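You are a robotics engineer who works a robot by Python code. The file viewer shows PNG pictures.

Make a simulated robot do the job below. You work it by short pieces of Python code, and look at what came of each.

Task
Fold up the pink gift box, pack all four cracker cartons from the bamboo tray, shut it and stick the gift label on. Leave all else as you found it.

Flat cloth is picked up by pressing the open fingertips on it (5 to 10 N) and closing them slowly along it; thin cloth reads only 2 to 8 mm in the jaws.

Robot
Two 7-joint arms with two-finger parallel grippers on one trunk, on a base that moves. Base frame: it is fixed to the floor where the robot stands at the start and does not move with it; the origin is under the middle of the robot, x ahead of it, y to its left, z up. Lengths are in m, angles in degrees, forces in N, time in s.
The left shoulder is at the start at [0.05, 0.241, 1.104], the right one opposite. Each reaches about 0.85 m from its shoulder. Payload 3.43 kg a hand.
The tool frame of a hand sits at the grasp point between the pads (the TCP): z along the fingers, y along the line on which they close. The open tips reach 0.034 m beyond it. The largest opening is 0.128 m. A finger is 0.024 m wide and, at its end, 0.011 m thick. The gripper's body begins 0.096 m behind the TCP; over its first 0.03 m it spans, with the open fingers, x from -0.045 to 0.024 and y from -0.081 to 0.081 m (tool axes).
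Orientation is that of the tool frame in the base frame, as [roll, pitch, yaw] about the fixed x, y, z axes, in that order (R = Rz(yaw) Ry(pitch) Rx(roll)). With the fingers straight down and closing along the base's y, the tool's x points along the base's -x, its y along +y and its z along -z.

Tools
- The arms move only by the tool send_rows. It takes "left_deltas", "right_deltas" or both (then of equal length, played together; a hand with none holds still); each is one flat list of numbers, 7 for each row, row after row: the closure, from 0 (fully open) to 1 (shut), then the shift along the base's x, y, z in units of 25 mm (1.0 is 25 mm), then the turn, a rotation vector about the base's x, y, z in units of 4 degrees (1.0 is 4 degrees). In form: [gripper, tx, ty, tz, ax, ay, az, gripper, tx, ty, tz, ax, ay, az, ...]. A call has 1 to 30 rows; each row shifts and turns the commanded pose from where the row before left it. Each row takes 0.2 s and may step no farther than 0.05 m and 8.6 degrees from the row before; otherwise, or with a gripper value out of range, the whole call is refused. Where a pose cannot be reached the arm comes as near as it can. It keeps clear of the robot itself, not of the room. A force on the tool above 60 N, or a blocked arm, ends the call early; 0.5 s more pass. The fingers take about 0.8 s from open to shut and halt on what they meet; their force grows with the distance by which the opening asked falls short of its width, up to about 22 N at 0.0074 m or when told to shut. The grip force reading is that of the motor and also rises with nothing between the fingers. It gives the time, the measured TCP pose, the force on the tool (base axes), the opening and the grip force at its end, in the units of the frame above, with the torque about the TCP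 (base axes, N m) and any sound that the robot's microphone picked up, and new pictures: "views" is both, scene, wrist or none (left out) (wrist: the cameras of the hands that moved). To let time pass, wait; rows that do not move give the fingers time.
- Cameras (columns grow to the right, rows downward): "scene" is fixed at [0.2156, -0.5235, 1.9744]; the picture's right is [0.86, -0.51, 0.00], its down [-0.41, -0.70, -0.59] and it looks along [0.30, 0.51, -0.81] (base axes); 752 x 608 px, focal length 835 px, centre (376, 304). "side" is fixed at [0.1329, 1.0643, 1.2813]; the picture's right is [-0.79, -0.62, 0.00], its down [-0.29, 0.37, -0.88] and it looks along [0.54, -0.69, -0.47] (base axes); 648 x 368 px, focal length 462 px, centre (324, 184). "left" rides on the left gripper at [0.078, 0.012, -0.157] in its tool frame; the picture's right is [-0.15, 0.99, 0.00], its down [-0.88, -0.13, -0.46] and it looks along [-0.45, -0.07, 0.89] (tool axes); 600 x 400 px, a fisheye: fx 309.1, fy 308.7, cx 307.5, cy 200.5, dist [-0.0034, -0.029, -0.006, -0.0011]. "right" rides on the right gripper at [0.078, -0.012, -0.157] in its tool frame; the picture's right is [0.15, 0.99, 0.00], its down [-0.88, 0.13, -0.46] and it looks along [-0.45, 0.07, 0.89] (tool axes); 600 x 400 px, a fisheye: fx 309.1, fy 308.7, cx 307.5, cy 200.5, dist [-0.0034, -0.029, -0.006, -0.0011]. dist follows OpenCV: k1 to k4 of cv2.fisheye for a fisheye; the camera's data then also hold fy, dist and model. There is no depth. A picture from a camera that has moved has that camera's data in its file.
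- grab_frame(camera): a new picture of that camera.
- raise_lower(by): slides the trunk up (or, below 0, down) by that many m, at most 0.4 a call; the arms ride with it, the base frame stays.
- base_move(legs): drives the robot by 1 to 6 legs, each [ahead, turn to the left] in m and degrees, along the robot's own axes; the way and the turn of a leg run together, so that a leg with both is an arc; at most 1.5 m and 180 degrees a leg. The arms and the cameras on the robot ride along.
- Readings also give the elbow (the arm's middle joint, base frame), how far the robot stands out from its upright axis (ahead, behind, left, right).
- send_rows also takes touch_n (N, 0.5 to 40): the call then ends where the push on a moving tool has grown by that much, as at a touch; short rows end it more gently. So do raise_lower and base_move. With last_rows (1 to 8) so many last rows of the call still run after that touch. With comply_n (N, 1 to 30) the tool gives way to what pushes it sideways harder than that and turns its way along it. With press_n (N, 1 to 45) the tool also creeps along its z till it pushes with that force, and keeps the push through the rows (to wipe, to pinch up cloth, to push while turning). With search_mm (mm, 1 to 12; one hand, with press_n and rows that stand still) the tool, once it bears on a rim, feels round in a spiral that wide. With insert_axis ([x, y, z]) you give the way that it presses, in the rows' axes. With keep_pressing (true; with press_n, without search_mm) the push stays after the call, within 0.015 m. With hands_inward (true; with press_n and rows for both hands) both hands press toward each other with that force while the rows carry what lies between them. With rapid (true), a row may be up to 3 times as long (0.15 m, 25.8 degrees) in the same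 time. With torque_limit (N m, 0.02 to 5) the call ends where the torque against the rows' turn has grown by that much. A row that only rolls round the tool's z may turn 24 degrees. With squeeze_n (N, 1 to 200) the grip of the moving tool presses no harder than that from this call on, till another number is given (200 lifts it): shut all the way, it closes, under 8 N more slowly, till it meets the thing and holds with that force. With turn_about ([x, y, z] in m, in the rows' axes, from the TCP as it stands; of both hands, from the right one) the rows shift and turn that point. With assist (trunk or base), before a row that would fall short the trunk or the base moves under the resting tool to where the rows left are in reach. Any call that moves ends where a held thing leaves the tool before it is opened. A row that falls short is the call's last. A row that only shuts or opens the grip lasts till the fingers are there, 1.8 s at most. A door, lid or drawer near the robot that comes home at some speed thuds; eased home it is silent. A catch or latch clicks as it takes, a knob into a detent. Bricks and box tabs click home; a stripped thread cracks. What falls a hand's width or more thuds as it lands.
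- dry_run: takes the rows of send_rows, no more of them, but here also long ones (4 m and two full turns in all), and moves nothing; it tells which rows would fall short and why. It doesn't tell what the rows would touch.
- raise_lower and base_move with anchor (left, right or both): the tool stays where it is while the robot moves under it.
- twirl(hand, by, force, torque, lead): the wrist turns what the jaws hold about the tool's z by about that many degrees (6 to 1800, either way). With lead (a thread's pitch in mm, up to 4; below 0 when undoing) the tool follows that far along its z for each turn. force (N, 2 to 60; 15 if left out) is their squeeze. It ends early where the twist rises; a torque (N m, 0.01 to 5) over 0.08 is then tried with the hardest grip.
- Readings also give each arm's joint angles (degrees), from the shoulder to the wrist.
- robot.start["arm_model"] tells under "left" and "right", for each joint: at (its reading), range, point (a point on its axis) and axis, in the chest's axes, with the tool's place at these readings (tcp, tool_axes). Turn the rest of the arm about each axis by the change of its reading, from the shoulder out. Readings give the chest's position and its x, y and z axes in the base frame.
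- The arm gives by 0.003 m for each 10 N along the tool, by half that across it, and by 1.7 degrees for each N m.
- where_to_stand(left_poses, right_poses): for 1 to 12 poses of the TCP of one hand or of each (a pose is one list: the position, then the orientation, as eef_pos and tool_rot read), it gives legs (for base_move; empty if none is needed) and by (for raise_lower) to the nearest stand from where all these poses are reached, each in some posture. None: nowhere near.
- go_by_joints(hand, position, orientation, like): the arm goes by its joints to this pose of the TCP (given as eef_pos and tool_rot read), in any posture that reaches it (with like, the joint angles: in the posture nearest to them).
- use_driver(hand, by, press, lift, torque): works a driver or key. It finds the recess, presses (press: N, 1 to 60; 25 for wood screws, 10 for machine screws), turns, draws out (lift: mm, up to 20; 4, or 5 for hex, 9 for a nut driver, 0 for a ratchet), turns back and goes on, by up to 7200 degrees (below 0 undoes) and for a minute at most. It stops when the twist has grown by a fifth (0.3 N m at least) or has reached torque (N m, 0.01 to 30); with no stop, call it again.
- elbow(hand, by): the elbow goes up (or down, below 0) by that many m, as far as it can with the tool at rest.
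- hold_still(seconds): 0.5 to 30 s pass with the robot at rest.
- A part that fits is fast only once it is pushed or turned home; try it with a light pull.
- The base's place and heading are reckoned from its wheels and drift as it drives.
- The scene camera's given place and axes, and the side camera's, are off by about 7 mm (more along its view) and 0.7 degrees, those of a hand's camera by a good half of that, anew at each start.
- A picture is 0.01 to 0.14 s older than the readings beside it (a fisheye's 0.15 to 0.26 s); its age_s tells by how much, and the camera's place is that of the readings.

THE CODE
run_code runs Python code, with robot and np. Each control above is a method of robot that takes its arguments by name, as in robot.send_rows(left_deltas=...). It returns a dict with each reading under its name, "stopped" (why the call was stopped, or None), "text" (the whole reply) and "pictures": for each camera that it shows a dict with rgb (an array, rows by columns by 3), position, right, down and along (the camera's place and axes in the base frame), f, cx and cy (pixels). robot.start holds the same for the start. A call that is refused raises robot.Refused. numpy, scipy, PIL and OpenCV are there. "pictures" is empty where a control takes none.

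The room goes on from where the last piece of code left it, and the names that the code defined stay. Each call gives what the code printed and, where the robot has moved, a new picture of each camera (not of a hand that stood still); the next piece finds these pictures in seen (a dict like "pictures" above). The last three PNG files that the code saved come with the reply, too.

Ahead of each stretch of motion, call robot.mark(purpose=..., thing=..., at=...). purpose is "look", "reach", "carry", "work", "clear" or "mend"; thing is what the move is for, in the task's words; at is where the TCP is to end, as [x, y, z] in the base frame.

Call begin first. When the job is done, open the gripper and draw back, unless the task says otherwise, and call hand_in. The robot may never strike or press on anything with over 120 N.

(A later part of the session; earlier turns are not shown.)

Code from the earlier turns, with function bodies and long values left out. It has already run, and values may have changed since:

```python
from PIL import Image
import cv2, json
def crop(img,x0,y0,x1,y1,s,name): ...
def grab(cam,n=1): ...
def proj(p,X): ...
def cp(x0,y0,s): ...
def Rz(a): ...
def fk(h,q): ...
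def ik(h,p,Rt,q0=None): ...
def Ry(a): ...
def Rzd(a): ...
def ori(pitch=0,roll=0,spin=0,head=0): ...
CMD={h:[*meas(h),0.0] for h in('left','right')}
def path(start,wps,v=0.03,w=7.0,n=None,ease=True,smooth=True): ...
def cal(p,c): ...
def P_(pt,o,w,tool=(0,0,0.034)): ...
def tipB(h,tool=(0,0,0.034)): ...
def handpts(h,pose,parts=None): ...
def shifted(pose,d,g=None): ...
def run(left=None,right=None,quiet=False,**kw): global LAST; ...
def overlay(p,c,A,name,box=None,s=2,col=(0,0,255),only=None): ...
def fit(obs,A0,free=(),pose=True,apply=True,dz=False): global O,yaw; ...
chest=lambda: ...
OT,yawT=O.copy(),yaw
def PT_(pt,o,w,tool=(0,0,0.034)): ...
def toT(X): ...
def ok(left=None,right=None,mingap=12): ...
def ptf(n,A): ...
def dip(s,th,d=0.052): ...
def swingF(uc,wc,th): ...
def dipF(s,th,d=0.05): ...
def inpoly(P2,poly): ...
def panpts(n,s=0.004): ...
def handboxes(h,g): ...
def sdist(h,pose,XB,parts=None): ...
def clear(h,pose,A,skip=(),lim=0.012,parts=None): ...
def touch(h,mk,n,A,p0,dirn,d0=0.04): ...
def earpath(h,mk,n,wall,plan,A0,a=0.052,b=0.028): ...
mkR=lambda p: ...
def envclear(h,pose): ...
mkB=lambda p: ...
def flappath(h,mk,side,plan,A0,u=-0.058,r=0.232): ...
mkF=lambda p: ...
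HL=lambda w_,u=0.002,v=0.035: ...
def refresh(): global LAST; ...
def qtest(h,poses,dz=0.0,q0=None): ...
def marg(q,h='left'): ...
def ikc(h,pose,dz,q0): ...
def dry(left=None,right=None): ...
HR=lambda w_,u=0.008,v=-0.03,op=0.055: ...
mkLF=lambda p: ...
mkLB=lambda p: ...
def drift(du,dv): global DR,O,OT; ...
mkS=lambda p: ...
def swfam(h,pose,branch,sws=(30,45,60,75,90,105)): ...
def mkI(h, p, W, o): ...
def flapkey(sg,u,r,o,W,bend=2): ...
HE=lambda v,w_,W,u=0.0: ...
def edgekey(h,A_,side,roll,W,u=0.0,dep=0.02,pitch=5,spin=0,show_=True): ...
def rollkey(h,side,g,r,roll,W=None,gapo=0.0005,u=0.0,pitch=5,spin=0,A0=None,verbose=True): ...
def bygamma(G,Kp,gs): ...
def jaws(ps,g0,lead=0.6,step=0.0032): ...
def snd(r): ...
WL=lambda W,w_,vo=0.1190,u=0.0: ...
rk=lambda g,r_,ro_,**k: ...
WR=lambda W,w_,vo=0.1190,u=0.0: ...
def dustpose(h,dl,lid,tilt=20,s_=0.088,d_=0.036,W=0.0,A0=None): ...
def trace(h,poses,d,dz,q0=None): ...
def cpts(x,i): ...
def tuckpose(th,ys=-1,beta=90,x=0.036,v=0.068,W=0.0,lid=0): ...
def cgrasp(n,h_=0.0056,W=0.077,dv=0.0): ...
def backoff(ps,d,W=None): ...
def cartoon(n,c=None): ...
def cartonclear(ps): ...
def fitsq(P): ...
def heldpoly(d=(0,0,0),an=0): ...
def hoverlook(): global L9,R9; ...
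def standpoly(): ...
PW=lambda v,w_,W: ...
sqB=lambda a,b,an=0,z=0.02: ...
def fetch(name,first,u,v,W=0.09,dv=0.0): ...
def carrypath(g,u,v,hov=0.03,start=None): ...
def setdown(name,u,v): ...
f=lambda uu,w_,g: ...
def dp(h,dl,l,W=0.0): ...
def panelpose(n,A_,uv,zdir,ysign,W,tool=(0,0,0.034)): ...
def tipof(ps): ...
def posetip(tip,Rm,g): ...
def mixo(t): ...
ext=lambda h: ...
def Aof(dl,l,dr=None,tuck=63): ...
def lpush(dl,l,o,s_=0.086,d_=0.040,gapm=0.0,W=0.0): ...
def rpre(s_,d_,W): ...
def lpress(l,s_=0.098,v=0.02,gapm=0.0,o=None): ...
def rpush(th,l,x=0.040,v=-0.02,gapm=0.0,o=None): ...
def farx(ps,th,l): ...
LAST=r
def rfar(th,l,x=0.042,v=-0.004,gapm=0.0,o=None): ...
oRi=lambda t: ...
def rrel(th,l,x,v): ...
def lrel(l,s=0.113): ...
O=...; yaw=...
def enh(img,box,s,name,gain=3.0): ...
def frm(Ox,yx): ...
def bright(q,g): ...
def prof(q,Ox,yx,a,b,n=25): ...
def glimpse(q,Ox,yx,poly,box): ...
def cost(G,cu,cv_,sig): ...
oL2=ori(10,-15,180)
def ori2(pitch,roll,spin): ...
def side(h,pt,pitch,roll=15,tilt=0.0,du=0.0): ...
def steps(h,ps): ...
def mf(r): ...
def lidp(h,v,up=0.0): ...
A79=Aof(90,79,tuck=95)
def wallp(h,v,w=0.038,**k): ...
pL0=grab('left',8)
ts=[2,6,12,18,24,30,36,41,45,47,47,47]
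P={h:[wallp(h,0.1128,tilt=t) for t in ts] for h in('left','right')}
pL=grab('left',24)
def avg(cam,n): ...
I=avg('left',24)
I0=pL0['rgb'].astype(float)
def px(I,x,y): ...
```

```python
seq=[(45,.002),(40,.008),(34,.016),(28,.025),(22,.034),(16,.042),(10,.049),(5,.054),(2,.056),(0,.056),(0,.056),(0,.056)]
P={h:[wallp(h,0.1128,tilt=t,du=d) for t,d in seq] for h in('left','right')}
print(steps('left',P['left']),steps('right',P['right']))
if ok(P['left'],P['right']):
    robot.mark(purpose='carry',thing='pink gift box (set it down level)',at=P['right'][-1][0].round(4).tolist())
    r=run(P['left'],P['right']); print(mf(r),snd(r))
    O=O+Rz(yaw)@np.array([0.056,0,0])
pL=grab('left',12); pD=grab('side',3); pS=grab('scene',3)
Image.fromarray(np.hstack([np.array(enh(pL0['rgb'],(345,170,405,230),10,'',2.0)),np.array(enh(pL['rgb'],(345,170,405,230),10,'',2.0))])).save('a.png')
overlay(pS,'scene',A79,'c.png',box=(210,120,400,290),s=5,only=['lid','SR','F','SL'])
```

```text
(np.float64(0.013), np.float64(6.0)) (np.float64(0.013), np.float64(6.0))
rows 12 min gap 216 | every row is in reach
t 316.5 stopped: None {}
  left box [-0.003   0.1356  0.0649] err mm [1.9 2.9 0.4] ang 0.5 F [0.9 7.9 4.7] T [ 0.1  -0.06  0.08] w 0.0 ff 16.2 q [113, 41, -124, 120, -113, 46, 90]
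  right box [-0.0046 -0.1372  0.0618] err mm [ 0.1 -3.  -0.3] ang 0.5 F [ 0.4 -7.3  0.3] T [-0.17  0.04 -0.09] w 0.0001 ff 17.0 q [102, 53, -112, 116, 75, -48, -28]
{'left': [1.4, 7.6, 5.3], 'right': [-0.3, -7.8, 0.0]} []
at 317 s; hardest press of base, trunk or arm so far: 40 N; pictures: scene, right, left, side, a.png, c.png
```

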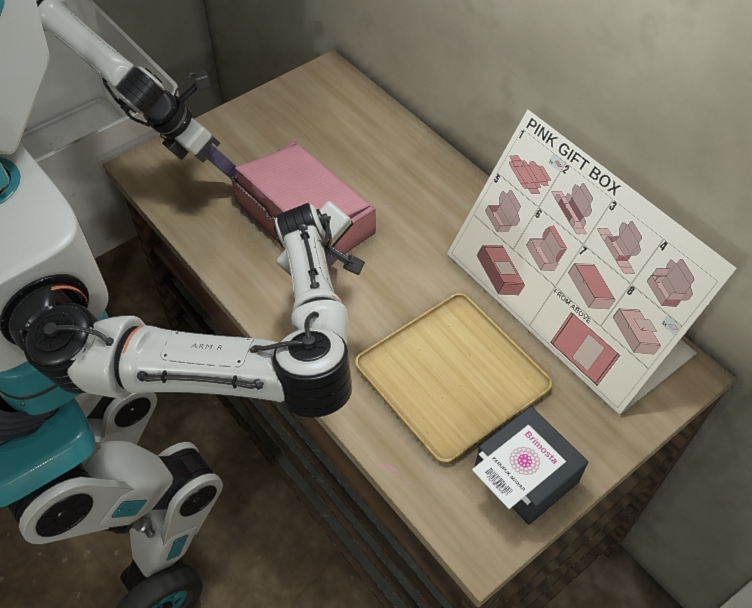

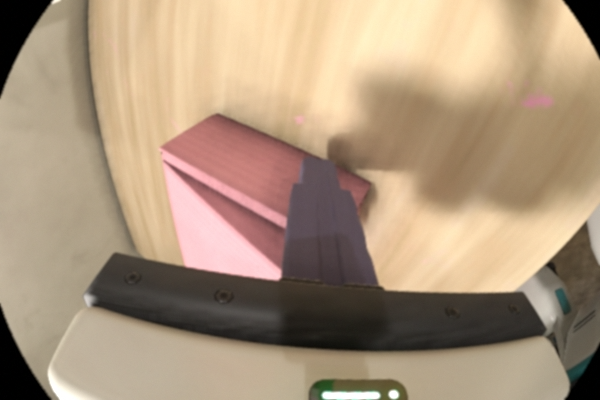

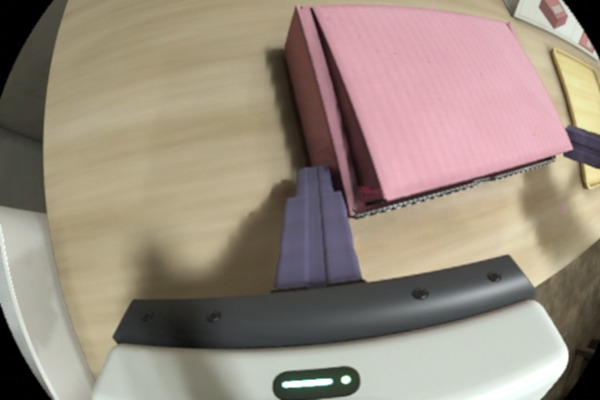

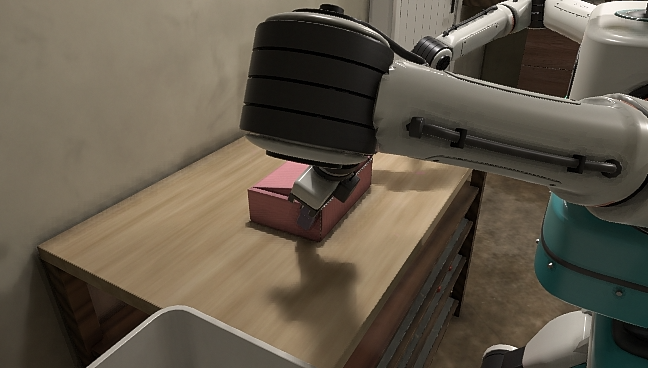

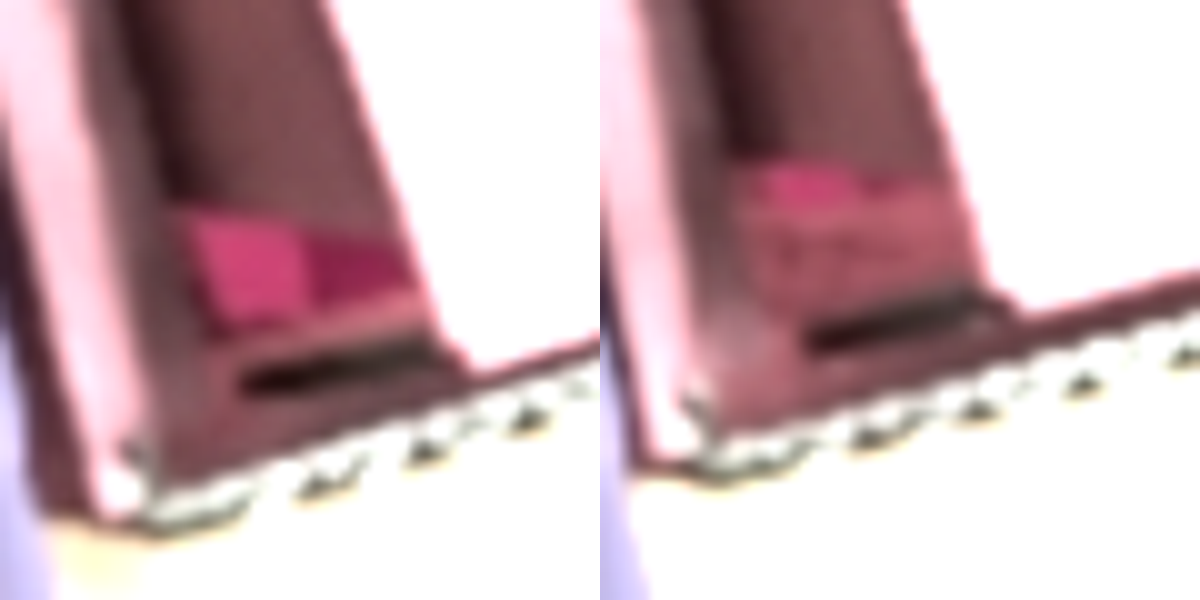

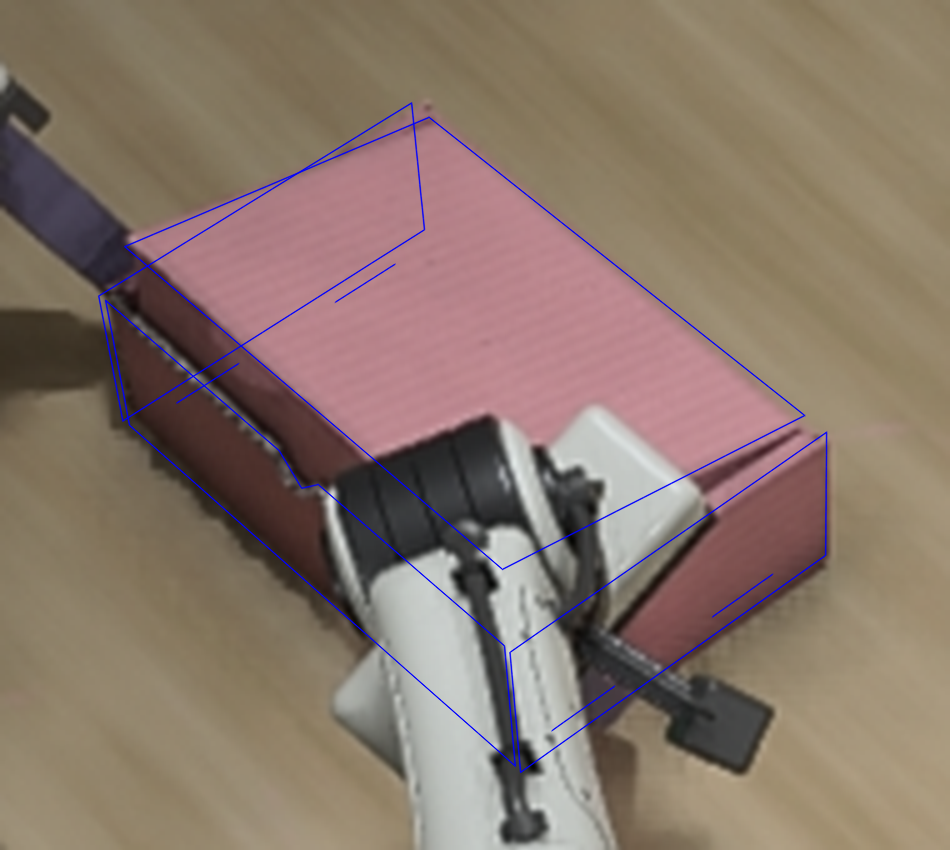

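```python
st=tuple(CMD['left'])
LA=path(st,[wallp('left',0.126,0.041),side('left',(-0.045,0.130,0.085),22,roll=16),side('left',(-0.040,0.105,0.116),18,roll=15),P_([-0.030,0.03,0.114],oL2,0),lpress(79,0.118,0.006,gapm=0.007)],v=0.03)
RA=path(tuple(CMD['right']),[wallp('right',0.128,0.041),P_([-0.045,-0.175,0.075],ori(35,12,90),0),P_([-0.040,-0.230,0.105],ori(48,6,90),0)],n=len(LA))
print(steps('left',LA),steps('right',RA),[clear('left',p,A79,lim=0.005) for p in LA],envclear('right',RA[-1]))
Lp=[lpress(l,0.118,0.006) for l in (79.5,82,84.5,87,89.5,92,94,95.5)]
if ok(LA+Lp,RA+[RA[-1]]*len(Lp)):
    robot.mark(purpose='reach',thing='pink gift box (top of the lid)',at=LA[-1][0].round(4).tolist())
    r=run(LA,RA)
    robot.mark(purpose='work',thing='pink gift box (press the lid home)',at=lpress(90,0.118,0.006)[0].round(4).tolist())
    r=run(Lp,None,touch_n=12); print(snd(r),tipB('left').round(4),tipof(lpress(90,0.118,0.006)).round(4))
A90=Aof(90,90,tuck=90)
pD=grab('side',4); overlay(pD,'side',A90,'b.png',box=(235,115,385,250),s=8,only=['lid','SL','F'])
crop(pD['rgb'],235,115,385,250,8,'a.png')
```

```text
(np.float64(0.03), np.float64(3.0)) (np.float64(0.016), np.float64(4.1)) [{}, {}, {}, {}, {}, {}, {}, {}, {}] {}
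rows 17 min gap 165 | every row is in reach
t 318.8 stopped: None {}
  left box [-0.0345  0.0049  0.1332] err mm [ 0.3 -1.  -2.3] ang 0.3 F [ 0.1  0.4 -0.3] T [0.03 0.01 0.01] w 0.0 ff 15.8 q [113, 15, -111, 88, -72, 60, 73]
  right box [-0.0648 -0.2325  0.1291] err mm [ 0.5 -0.2  1.4] ang 0.4 F [ 0.2 -0.3  0.2] T [-0.02 -0.07  0.01] w 0.0001 ff 17.3 q [108, 71, -114, 133, 45, -56, -13]
t 321.4 stopped: stopped in row 8 (left hand): the force on the tool changed by as much as was asked; the commanded pose now lies on the row's line, as far along as the tool got {}
  left box [-0.04    0.0064  0.1011] err mm [0. 0. 0.] ang 0.0 F [-1.6 -0.6  4.9] T [-0.08  0.03 -0.02] w 0.0 ff 15.9 q [110, 15, -113, 90, -75, 56, 75]
  right box [-0.0652 -0.232   0.1295] err mm [0. 0. 0.] ang 0.0 F [-0.3 -0.4  0.7] T [ 0.03 -0.02  0.01] w 0.0001 ff 17.5 q [108, 71, -114, 133, 45, -56, -13]
[] [-0.0341 -0.0024  0.0687] [-0.0327 -0.0027  0.0737]
at 321 s; hardest press of base, trunk or arm so far: 40 N; pictures: scene, right, left, side, b.png, a.png
```

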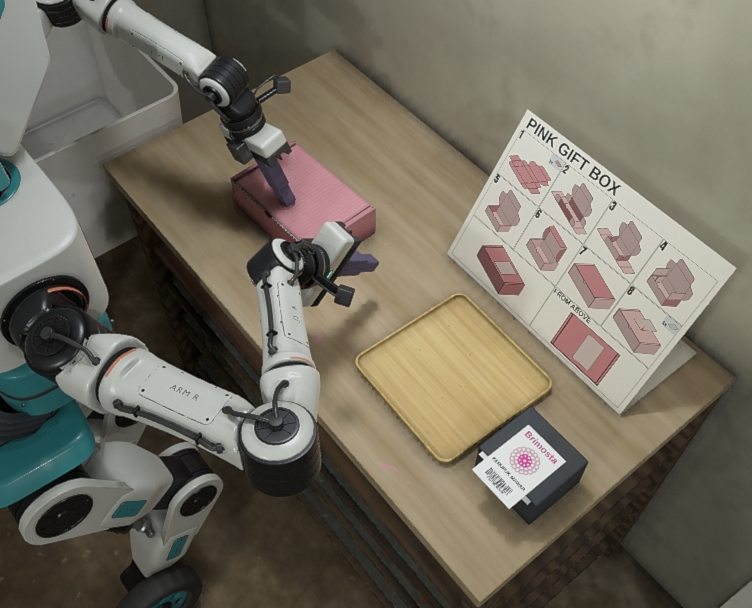

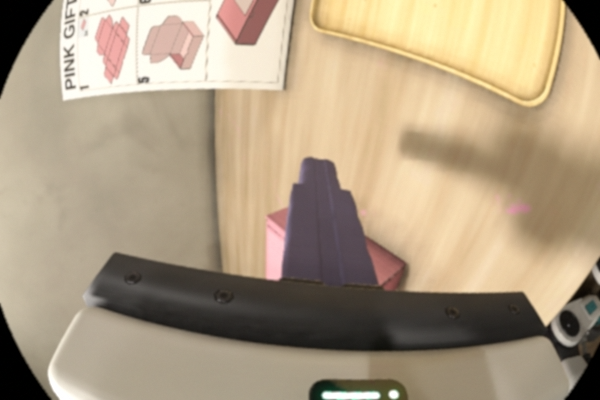

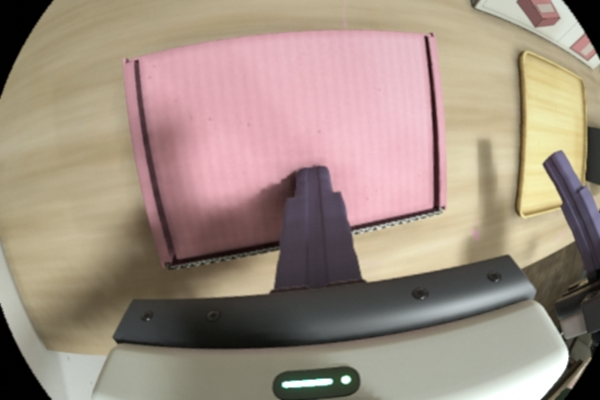

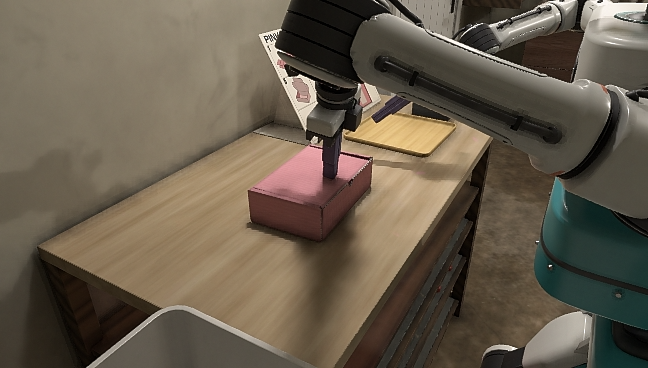

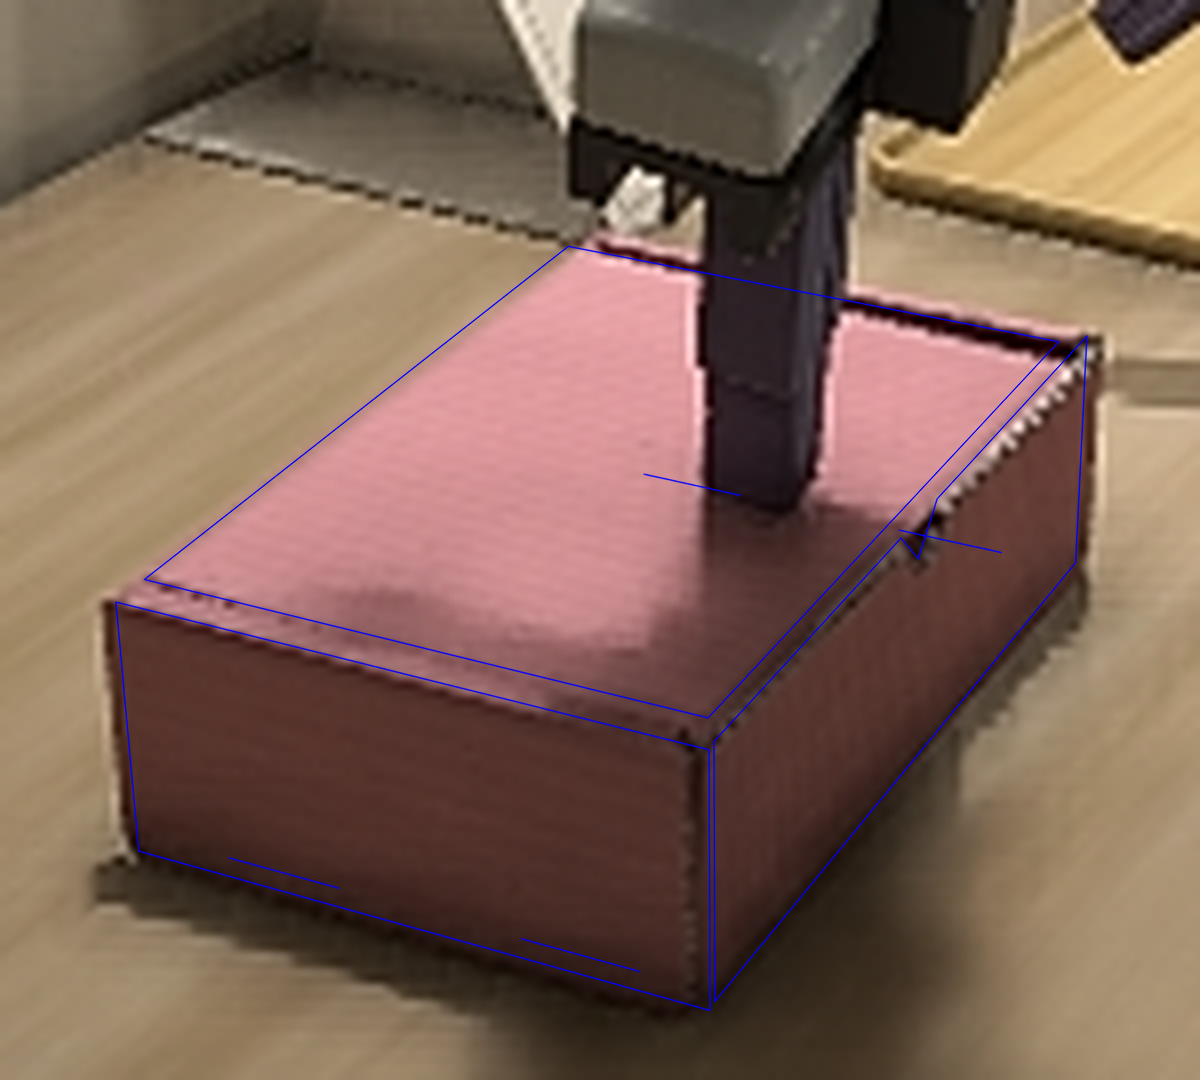

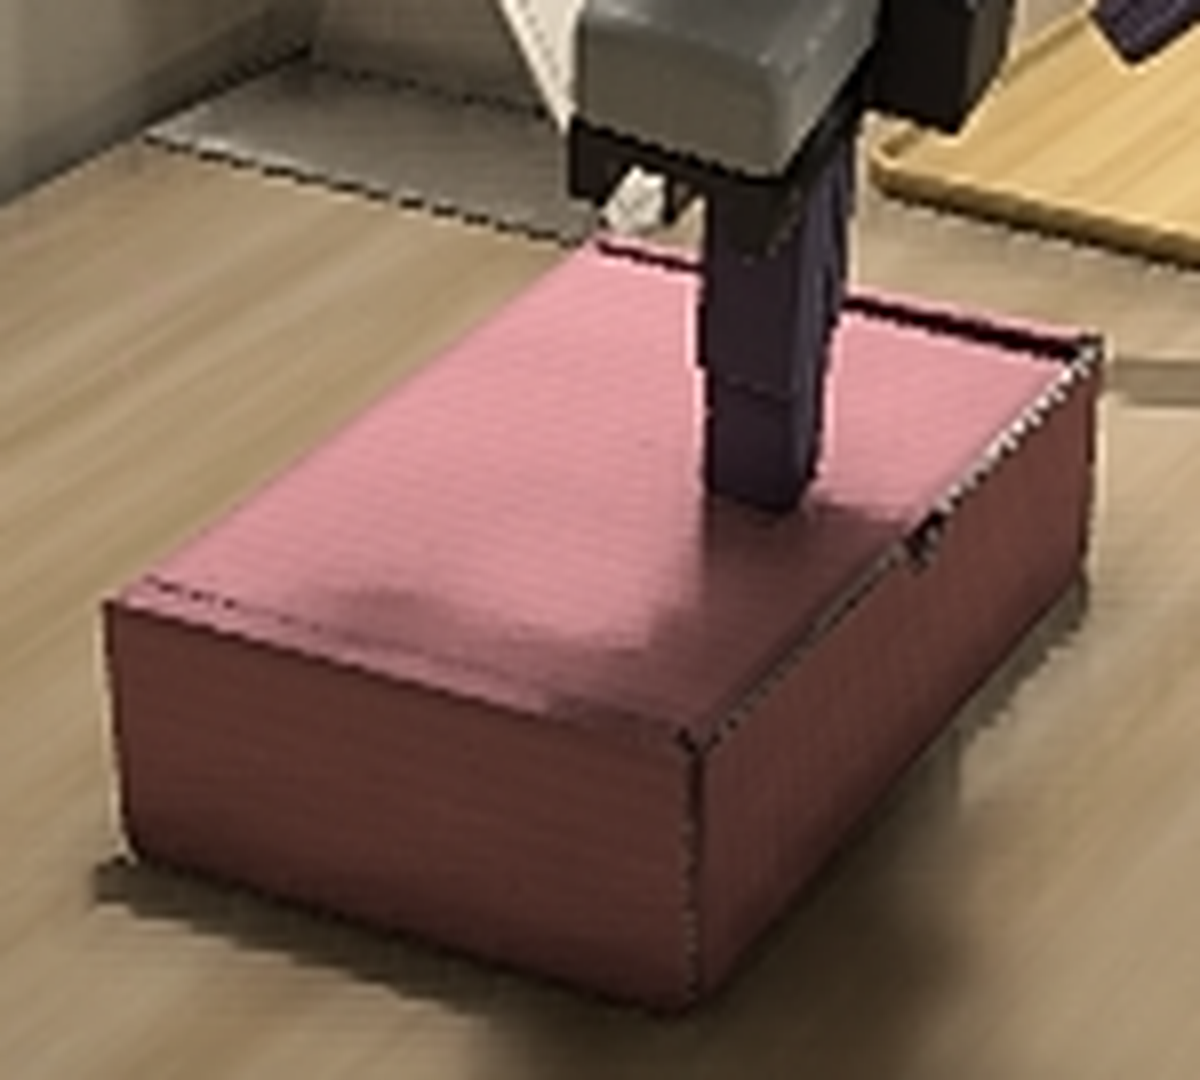

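```python
pS=grab('scene',8); pD=grab('side',6); pL=grab('left',4)
H=cv2.getPerspectiveTransform(np.float32([(290,297),(631,599),(472,808),(146,508)]),np.float32([(.076,.1174),(.076,-.1174),(-.076,-.1174),(-.076,.1174)]))
lab=cv2.perspectiveTransform(np.float32([[(413,451),(521,545),(405,706),(298,611)]]),H)[0]; print(lab.round(4),lab.mean(0).round(4))
cD=cp(235,115,8)
obs=[(pD,'side','SL',(-0.075,0.1835),cD(695,748)),(pD,'side','SL',(0.075,0.1835),cD(110,603)),(pD,'side','SL',(-0.075,0.116),cD(690,1008)),(pD,'side','F',(-0.142,-0.1125),cD(1095,348)),
     (pL,'left','SL',(0.075,0.1835),(124.5,58.5)),(pL,'left','SR',(0.075,-0.1835),(435.5,33)),(pL,'left','F',(-0.142,0.1125),(167,267)),(pL,'left','F',(-0.142,-0.1125),(442,210))]
A90=fit(obs,Aof(90,92.4,tuck=88),apply=True); print('box T',toT(O).round(4),np.degrees(yaw-yawT).round(2))
overlay(pL,'left',A90,'a.png',box=(100,10,470,290),s=3,only=['lid','SR','SL','F','TL','TR'])
overlay(pS,'scene',A90,'b.png',box=(210,120,400,290),s=5,only=['lid','SR','F','SL'])
crop(pD['rgb'],395,70,480,135,12,'c.png')
```

```text
[[ 0.0566  0.0172]
 [ 0.0575 -0.0566]
 [-0.0581 -0.0578]
 [-0.0595  0.0175]] [-0.0009 -0.0199]
shift mm [ 0.8 -0.8 -0. ] turn -1.41 {} res [[-0.5, -0.0], [-0.2, -1.2], [0.3, 0.0], [-0.4, -1.2], [-0.5, 0.2], [-1.1, 0.6], [0.6, -0.9], [0.6, 0.7]]
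box T [ 0.0533 -0.0668  0.    ] 3.03
at 321 s; hardest press of base, trunk or arm so far: 40 N; pictures: a.png, b.png, c.png
```

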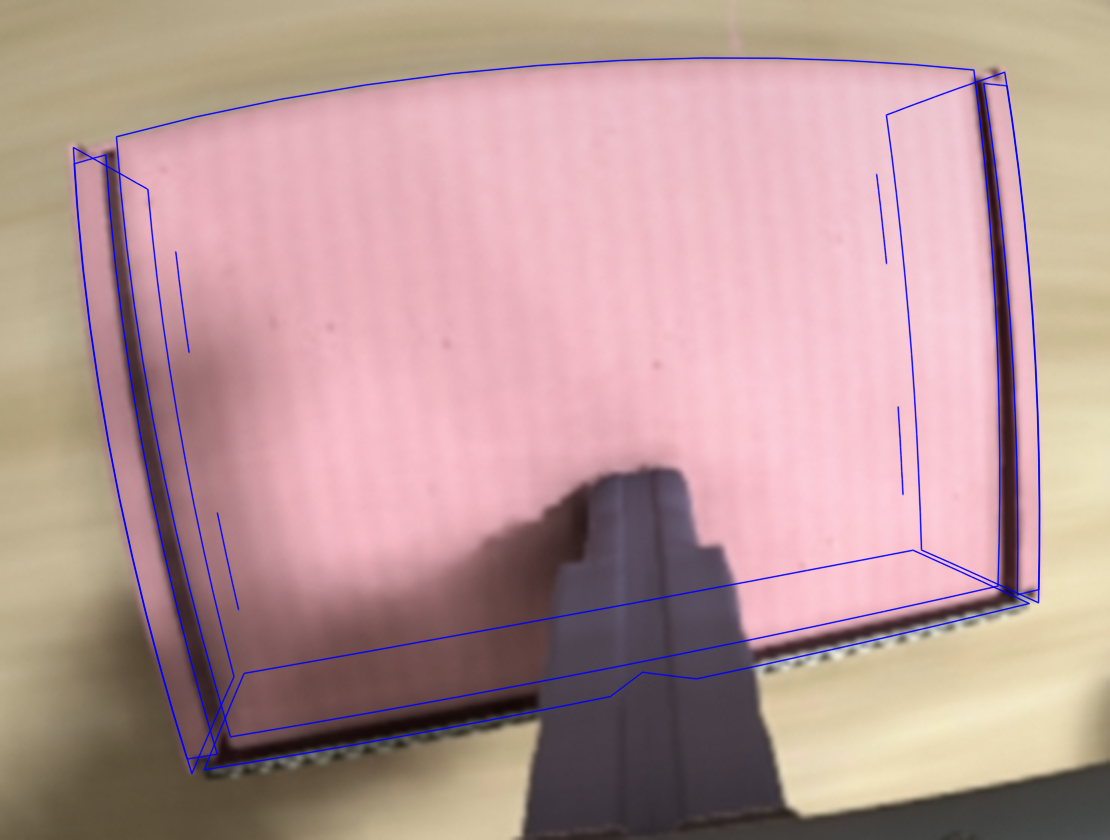

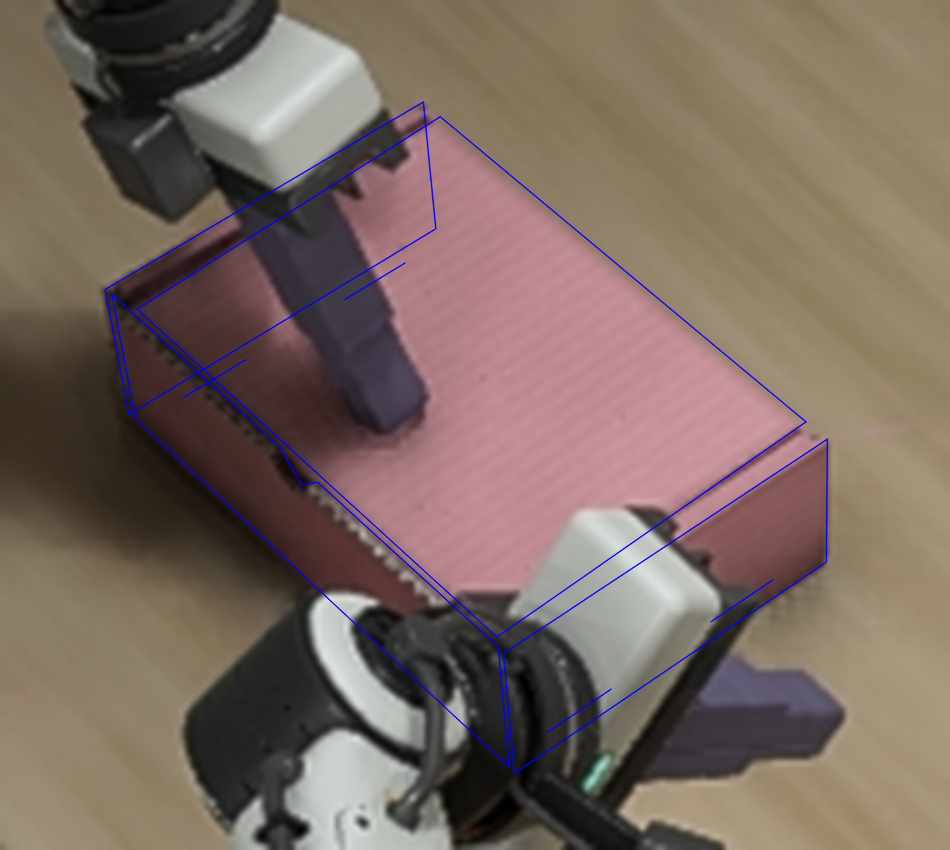

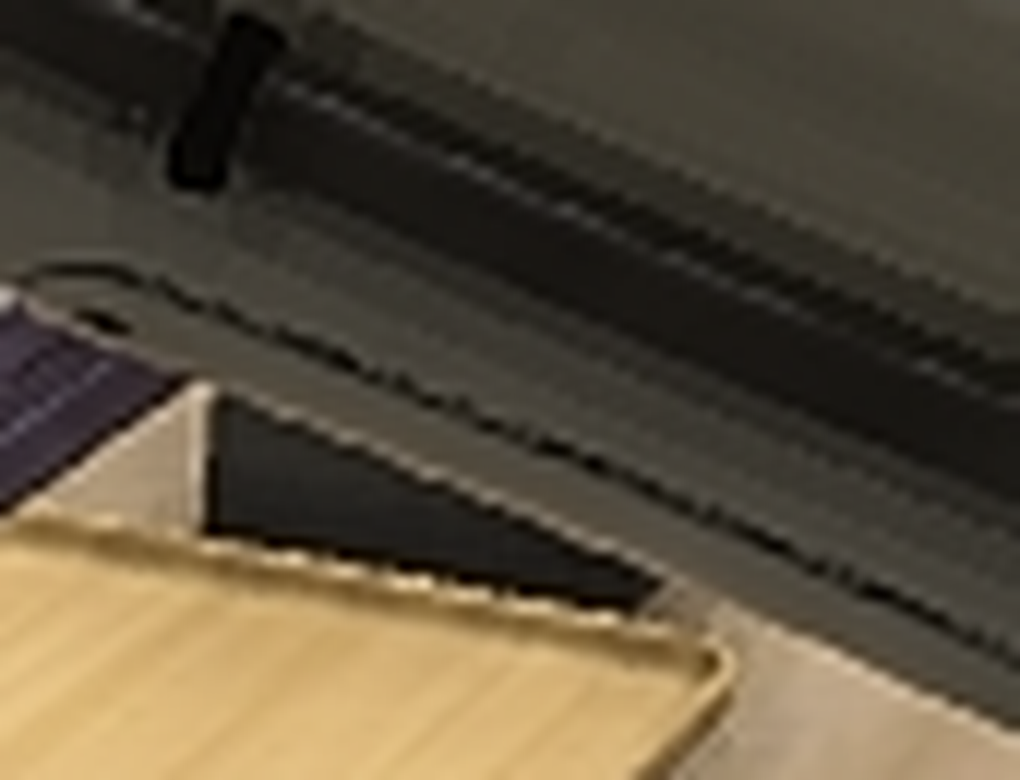

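```python
HEAD=15
oLab=Rzd(HEAD)@ori(90,0,90)
Lw=0.072; Lc_=np.array([-0.0765+0.015,-0.7005,Lw])
gr=PT_(Lc_,oLab,0.03)
preL=backoff(gr,0.042)
RA=path(tuple(CMD['right']),[PT_([0.005,-0.45,0.128],Rzd(8)@ori(64,3,90),0.008),PT_([-0.075,-0.63,0.118],Rzd(13)@ori(81,0,90),0.024),PT_([-0.112,-0.705,0.088],Rzd(15)@ori(89,0,90),0.03),preL],v=0.042)
RA=jaws(RA,1.0,lead=0); RA[-1]=preL; RA+=[preL]*2
hov=P_([0.035,-0.018,0.140],ori(9,-10,180),0)
LA=path(tuple(CMD['left']),[shifted(CMD['left'],(0.003,0,0.025)),hov],v=0.025); LA+=[LA[-1]]*(len(RA)-len(LA))
print(steps('left',LA),steps('right',RA)); print([envclear('right',p) for p in RA])
trace('right',RA[:-2:2]+[gr],0,0)
ok(LA,RA)
```

```text
(np.float64(0.024), np.float64(1.6)) (np.float64(0.041), np.float64(4.4))
[{}, {}, {}, {}, {}, {}, {}, {}, {}, {}, {}, {}, {}, {}, {}]
    [85, 76, -89, 134, 44, -58, -21] err 0.0 marg 10 elbow [-0.43 -0.5   0.3 ]
    [59, 94, -70, 135, 37, -38, -26] err 0.0 marg 9 elbow [-0.52 -0.51  0.31]
    [59, 108, -80, 129, 12, -13, -9] err 0.0 marg 15 elbow [-0.59 -0.5   0.35]
    [82, 117, -105, 118, 20, 8, -28] err 0.0 marg 26 elbow [-0.64 -0.48  0.32]
    [70, 116, -106, 102, 39, 35, -48] err 0.0 marg 31 elbow [-0.64 -0.49  0.34]
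    [38, 105, -100, 79, 60, 69, -57] err 0.0 marg 42 elbow [-0.56 -0.51  0.35]
    [12, 94, -85, 62, 69, 83, -55] err 0.0 marg 32 elbow [-0.52 -0.51  0.3 ]
    [9, 92, -73, 63, 65, 75, -54] err 0.0 marg 40 elbow [-0.52 -0.51  0.3 ]
rows 15 min gap 182 | every row is in reach
at 321 s; hardest press of base, trunk or arm so far: 40 N; pictures: scene, side
```

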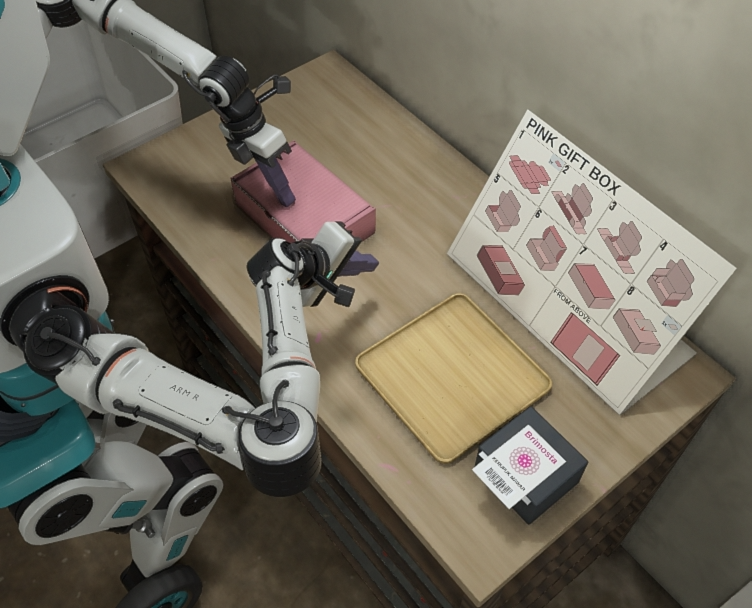

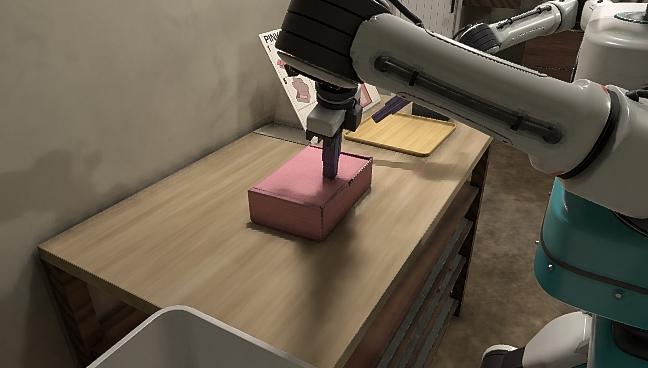

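```python
def traceT(h,poses,q0=None,every=1):
    q=np.array(LAST[h+'_joint angles']) if q0 is None else np.array(q0,float); c,Ax=chest()
    for i,ps in enumerate(poses):
        q,e=ikc(h,ps,0,q); a,b,pts=fk(h,q)
        if i%every==0 or i==len(poses)-1: print('   ',toT(ps[0]+ps[1][:,2]*.034).round(3),q.round().astype(int).tolist(),'err',round(e,1),'marg',round(marg(q,h)),'elbow',toT(pts[3]@Ax+c).round(2),'wrist',toT(pts[5]@Ax+c).round(2))
    return q
def plain(h,poses,q0=None,every=1):
    q=np.array(LAST[h+'_joint angles']) if q0 is None else np.array(q0,float); c,Ax=chest()
    for i,(p,Rm,g) in enumerate(poses):
        q,e,a=ik(h,Ax@(p-c),Ax@Rm,q); _,_,pts=fk(h,q)
        if i%every==0 or i==len(poses)-1: print('   ',toT(p+Rm[:,2]*.034).round(3),q.round().astype(int).tolist(),'err',round(e,1),round(a,1),'elbow',toT(pts[3]@Ax+c).round(2))
    return q
RA=path(tuple(CMD['right']),[PT_([0.045,-0.34,0.115],Rzd(6)@ori(75,2,90),0.008),PT_([0.040,-0.43,0.112],Rzd(10)@ori(92,0,90),0.016),PT_([-0.02,-0.56,0.110],Rzd(13)@ori(92,0,90),0.024),PT_([-0.105,-0.675,0.095],Rzd(15)@ori(90,0,90),0.03),preL],v=0.042,w=7.5)
RA=jaws(RA,1.0,lead=0); RA[-1]=preL
print(steps('right',RA),[envclear('right',p) for p in RA])
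qq=traceT('right',RA+[gr]); print(); qp=plain('right',RA+[gr])
place=P_([-0.043,-0.020,0.090],Ry(7)@oLab,0)
RB=path(gr,[PT_([-0.075,-0.70,0.10],oLab,0),PT_([-0.01,-0.55,0.115],oLab,0),PT_([0.02,-0.35,0.115],oLab,0),shifted(place,(0,-0.02,0.025)),place],v=0.045)
print('return'); traceT('right',RB,qq,2); print(); plain('right',RB,qp,2)
print(dry(None,RA+[gr]+RB[1::2]+[RB[-1]]))
```

```text
(np.float64(0.04), np.float64(7.2)) [{}, {}, {}, {}, {}, {}, {'tray': 19}, {}, {}, {}, {}, {}, {}, {}, {}, {}]
    [ 0.032 -0.302  0.107] [87, 74, -93, 134, 40, -58, -17] err 0.0 marg 10 elbow [-0.34 -0.59  0.3 ] wrist [-0.17 -0.34  0.28]
    [ 0.036 -0.312  0.109] [72, 77, -82, 136, 28, -56, -15] err 0.0 marg 8 elbow [-0.36 -0.59  0.28] wrist [-0.19 -0.34  0.26]
    [ 0.04  -0.323  0.111] [59, 79, -75, 137, 13, -52, -9] err 0.0 marg 7 elbow [-0.37 -0.6   0.27] wrist [-0.2  -0.35  0.23]
    [ 0.043 -0.334  0.113] [47, 81, -69, 136, -4, -49, 0] err 0.0 marg 8 elbow [-0.39 -0.6   0.26] wrist [-0.21 -0.36  0.2 ]
    [ 0.044 -0.358  0.114] [36, 84, -66, 133, -25, -44, 15] err 0.0 marg 11 elbow [-0.41 -0.6   0.27] wrist [-0.22 -0.39  0.17]
    [ 0.042 -0.393  0.113] [22, 88, -59, 127, -52, -41, 38] err 0.0 marg 17 elbow [-0.42 -0.61  0.28] wrist [-0.22 -0.43  0.14]
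    [ 0.037 -0.429  0.113] [11, 89, -54, 118, -74, -46, 59] err 0.0 marg 26 elbow [-0.43 -0.61  0.29] wrist [-0.23 -0.48  0.1 ]
    [ 0.023 -0.466  0.111] [8, 95, -55, 115, -83, -50, 71] err 0.0 marg 29 elbow [-0.43 -0.61  0.32] wrist [-0.24 -0.52  0.1 ]
    [ 0.007 -0.502  0.111] [4, 99, -56, 111, -89, -55, 82] err 0.0 marg 33 elbow [-0.43 -0.61  0.34] wrist [-0.26 -0.56  0.1 ]
    [-0.01  -0.538  0.11 ] [1, 102, -58, 105, -94, -60, 92] err 0.0 marg 39 elbow [-0.43 -0.6   0.36] wrist [-0.27 -0.6   0.1 ]
    [-0.03  -0.573  0.108] [0, 104, -62, 100, -99, -66, 99] err 0.0 marg 43 elbow [-0.43 -0.6   0.36] wrist [-0.29 -0.63  0.1 ]
    [-0.053 -0.605  0.104] [2, 104, -68, 94, -102, -70, 105] err 0.0 marg 43 elbow [-0.44 -0.6   0.36] wrist [-0.32 -0.67  0.1 ]
    [-0.077 -0.637  0.1  ] [5, 104, -75, 87, -106, -75, 111] err 0.0 marg 40 elbow [-0.44 -0.6   0.36] wrist [-0.34 -0.7   0.1 ]
    [-0.097 -0.669  0.093] [8, 101, -80, 78, -108, -79, 117] err 0.0 marg 36 elbow [-0.44 -0.6   0.35] wrist [-0.36 -0.74  0.09]
    [-0.103 -0.698  0.081] [7, 97, -80, 68, -110, -82, 122] err 0.0 marg 33 elbow [-0.44 -0.61  0.32] wrist [-0.36 -0.77  0.08]
    [-0.102 -0.711  0.072] [2, 94, -76, 62, -110, -84, 125] err 0.0 marg 31 elbow [-0.44 -0.61  0.31] wrist [-0.36 -0.78  0.07]
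    [-0.061 -0.7    0.072] [-12, 92, -54, 63, -114, -76, 126] err 0.0 marg 39 elbow [-0.43 -0.61  0.3 ] wrist [-0.32 -0.77  0.07]

    [ 0.032 -0.302  0.107] [106, 73, -114, 134, 39, -55, -11] err 0.0 0.0 elbow [-0.33 -0.59  0.33]
    [ 0.036 -0.312  0.109] [103, 76, -115, 136, 26, -53, -6] err 0.0 0.0 elbow [-0.35 -0.59  0.32]
    [ 0.04  -0.323  0.111] [98, 78, -116, 137, 10, -51, 1] err 0.0 0.0 elbow [-0.36 -0.6   0.31]
    [ 0.043 -0.334  0.113] [92, 80, -118, 136, -8, -50, 10] err 0.0 0.0 elbow [-0.37 -0.6   0.3 ]
    [ 0.044 -0.358  0.114] [88, 84, -120, 133, -28, -46, 22] err 0.0 0.0 elbow [-0.39 -0.6   0.29]
    [ 0.042 -0.393  0.113] [84, 88, -122, 127, -52, -43, 40] err 0.0 0.0 elbow [-0.41 -0.61  0.29]
    [ 0.037 -0.429  0.113] [82, 89, -125, 118, -74, -47, 59] err 0.0 0.0 elbow [-0.42 -0.61  0.29]
    [ 0.023 -0.466  0.111] [81, 95, -124, 115, -86, -44, 71] err 0.0 0.0 elbow [-0.45 -0.61  0.3 ]
    [ 0.007 -0.502  0.111] [79, 99, -123, 111, -98, -43, 83] err 0.0 0.0 elbow [-0.48 -0.61  0.3 ]
    [-0.01  -0.538  0.11 ] [77, 102, -121, 105, -108, -45, 96] err 0.0 0.0 elbow [-0.49 -0.6   0.31]
    [-0.03  -0.573  0.108] [74, 104, -119, 100, -116, -49, 105] err 0.0 0.0 elbow [-0.5  -0.6   0.31]
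    [-0.053 -0.605  0.104] [72, 106, -119, 94, -122, -54, 113] err 0.0 0.0 elbow [-0.51 -0.6   0.32]
    [-0.077 -0.637  0.1  ] [70, 106, -120, 87, -126, -60, 119] err 0.0 0.0 elbow [-0.51 -0.6   0.32]
    [-0.097 -0.669  0.093] [69, 104, -123, 78, -127, -67, 124] err 0.0 0.0 elbow [-0.5  -0.6   0.32]
    [-0.103 -0.698  0.081] [68, 99, -128, 68, -123, -75, 126] err 0.0 0.0 elbow [-0.48 -0.61  0.31]
    [-0.102 -0.711  0.072] [67, 95, -132, 62, -118, -79, 127] err 0.0 0.0 elbow [-0.46 -0.61  0.3 ]
    [-0.061 -0.7    0.072] [69, 92, -129, 63, -119, -73, 127] err 0.0 0.0 elbow [-0.45 -0.61  0.29]
return
    [-0.068 -0.699  0.087] [-11, 96, -58, 66, -110, -78, 124] err 0.0 marg 37 elbow [-0.43 -0.61  0.32] wrist [-0.33 -0.77  0.09]
    [-0.049 -0.64   0.106] [-6, 104, -61, 85, -105, -73, 114] err 0.0 marg 42 elbow [-0.43 -0.6   0.36] wrist [-0.31 -0.71  0.11]
    [-0.016 -0.56   0.113] [-5, 106, -55, 101, -99, -63, 100] err 0.0 marg 41 elbow [-0.43 -0.6   0.37] wrist [-0.28 -0.63  0.11]
    [ 0.001 -0.476  0.115] [3, 102, -55, 114, -90, -53, 83] err 0.0 marg 30 elbow [-0.43 -0.6   0.35] wrist [-0.26 -0.55  0.12]
    [ 0.014 -0.391  0.115] [11, 92, -56, 124, -76, -45, 58] err 0.0 marg 20 elbow [-0.43 -0.61  0.3 ] wrist [-0.25 -0.46  0.12]
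    [ 0.019 -0.305  0.115] [18, 79, -58, 132, -57, -44, 29] err 0.0 marg 12 elbow [-0.41 -0.6   0.24] wrist [-0.24 -0.38  0.12]
    [ 0.016 -0.218  0.115] [23, 63, -61, 136, -40, -50, 3] err 0.0 marg 8 elbow [-0.37 -0.56  0.17] wrist [-0.24 -0.3   0.13]
    [ 0.013 -0.132  0.114] [22, 42, -59, 134, -32, -58, -19] err 0.0 marg 10 elbow [-0.34 -0.49  0.09] wrist [-0.24 -0.21  0.14]
    [ 0.011 -0.089  0.09 ] [18, 32, -59, 129, -37, -57, -24] err 0.0 marg 15 elbow [-0.35 -0.44  0.05] wrist [-0.24 -0.17  0.12]

    [-0.068 -0.699  0.087] [70, 96, -126, 66, -124, -71, 128] err 0.0 0.0 elbow [-0.46 -0.61  0.3 ]
    [-0.049 -0.64   0.106] [71, 104, -118, 85, -128, -57, 122] err 0.0 0.0 elbow [-0.5  -0.6   0.31]
    [-0.016 -0.56   0.113] [75, 104, -116, 101, -119, -44, 108] err 0.0 0.0 elbow [-0.5  -0.6   0.31]
    [ 0.001 -0.476  0.115] [78, 101, -120, 114, -100, -38, 85] err 0.0 0.0 elbow [-0.49 -0.61  0.3 ]
    [ 0.014 -0.391  0.115] [78, 92, -121, 124, -76, -43, 57] err 0.0 0.0 elbow [-0.44 -0.61  0.29]
    [ 0.019 -0.305  0.115] [77, 79, -122, 132, -57, -53, 37] err 0.0 0.0 elbow [-0.37 -0.6   0.28]
    [ 0.016 -0.218  0.115] [76, 63, -119, 136, -42, -66, 24] err 0.0 0.0 elbow [-0.29 -0.56  0.26]
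    [ 0.013 -0.132  0.114] [74, 45, -114, 134, -30, -79, 17] err 0.0 0.0 elbow [-0.22 -0.5   0.23]
    [ 0.011 -0.089  0.09 ] [71, 35, -113, 129, -30, -83, 16] err 0.0 0.0 elbow [-0.2  -0.46  0.21]
every row is in reach
at 321 s; hardest press of base, trunk or arm so far: 40 N; pictures: scene, side
```

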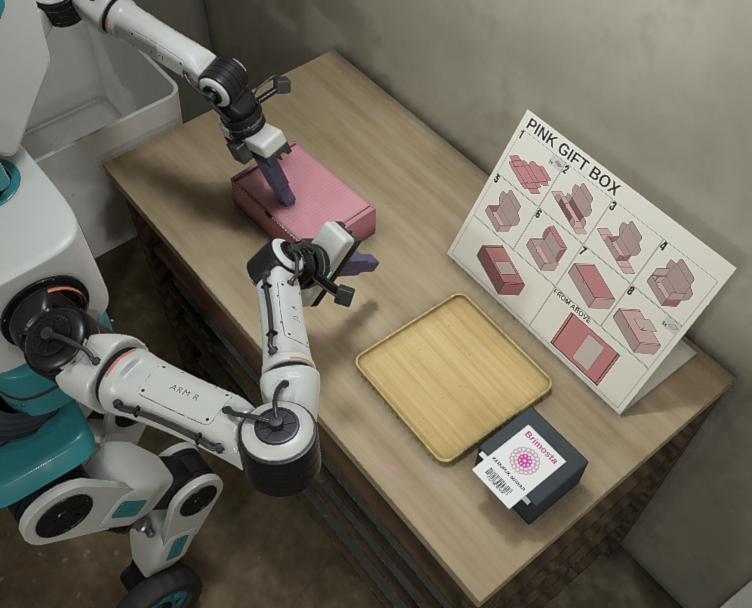

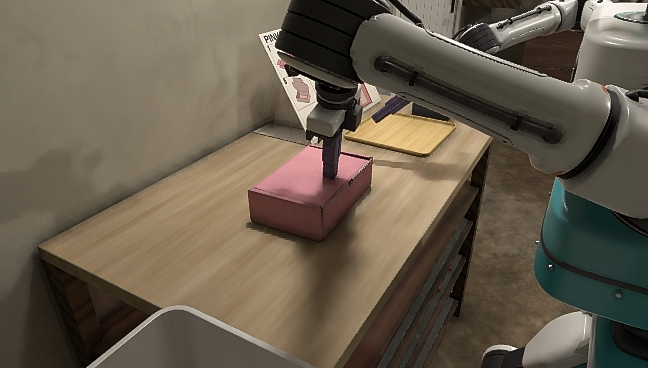

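```python
RA=path(tuple(CMD['right']),[PT_([0.045,-0.34,0.118],Rzd(6)@ori(75,2,90),0.008),PT_([0.035,-0.43,0.118],Rzd(10)@ori(92,0,90),0.016),PT_([-0.035,-0.555,0.114],Rzd(13)@ori(92,0,90),0.024),PT_([-0.116,-0.665,0.098],Rzd(15)@ori(90,0,90),0.03),preL],v=0.042,w=7.5)
RA=jaws(RA,1.0,lead=0); RA[-1]=preL
X=np.vstack([handpts('right',p)[::7] for p in RA[-4:]])
for nm,p,cam in(('a.png',pS,'scene'),('b.png',Image.open('d.png'),'side')):
    if cam=='scene':
        im=np.pad(p['rgb'],((0,150),(0,0),(0,0))); uv=proj(cal(p,cam),X)
    else:
        im=np.array(p); uv=proj(cal(pD,cam),X)*2
    for x,y in uv: cv2.circle(im,(int(x),int(y)),1,(0,255,0),-1)
    Image.fromarray(im).save(nm)
print(toT(X).min(0).round(2),toT(X).max(0).round(2))
```

```text
[-0.42 -0.87  0.01] [-0.09 -0.62  0.17]
at 321 s; hardest press of base, trunk or arm so far: 40 N; pictures: a.png, b.png
```

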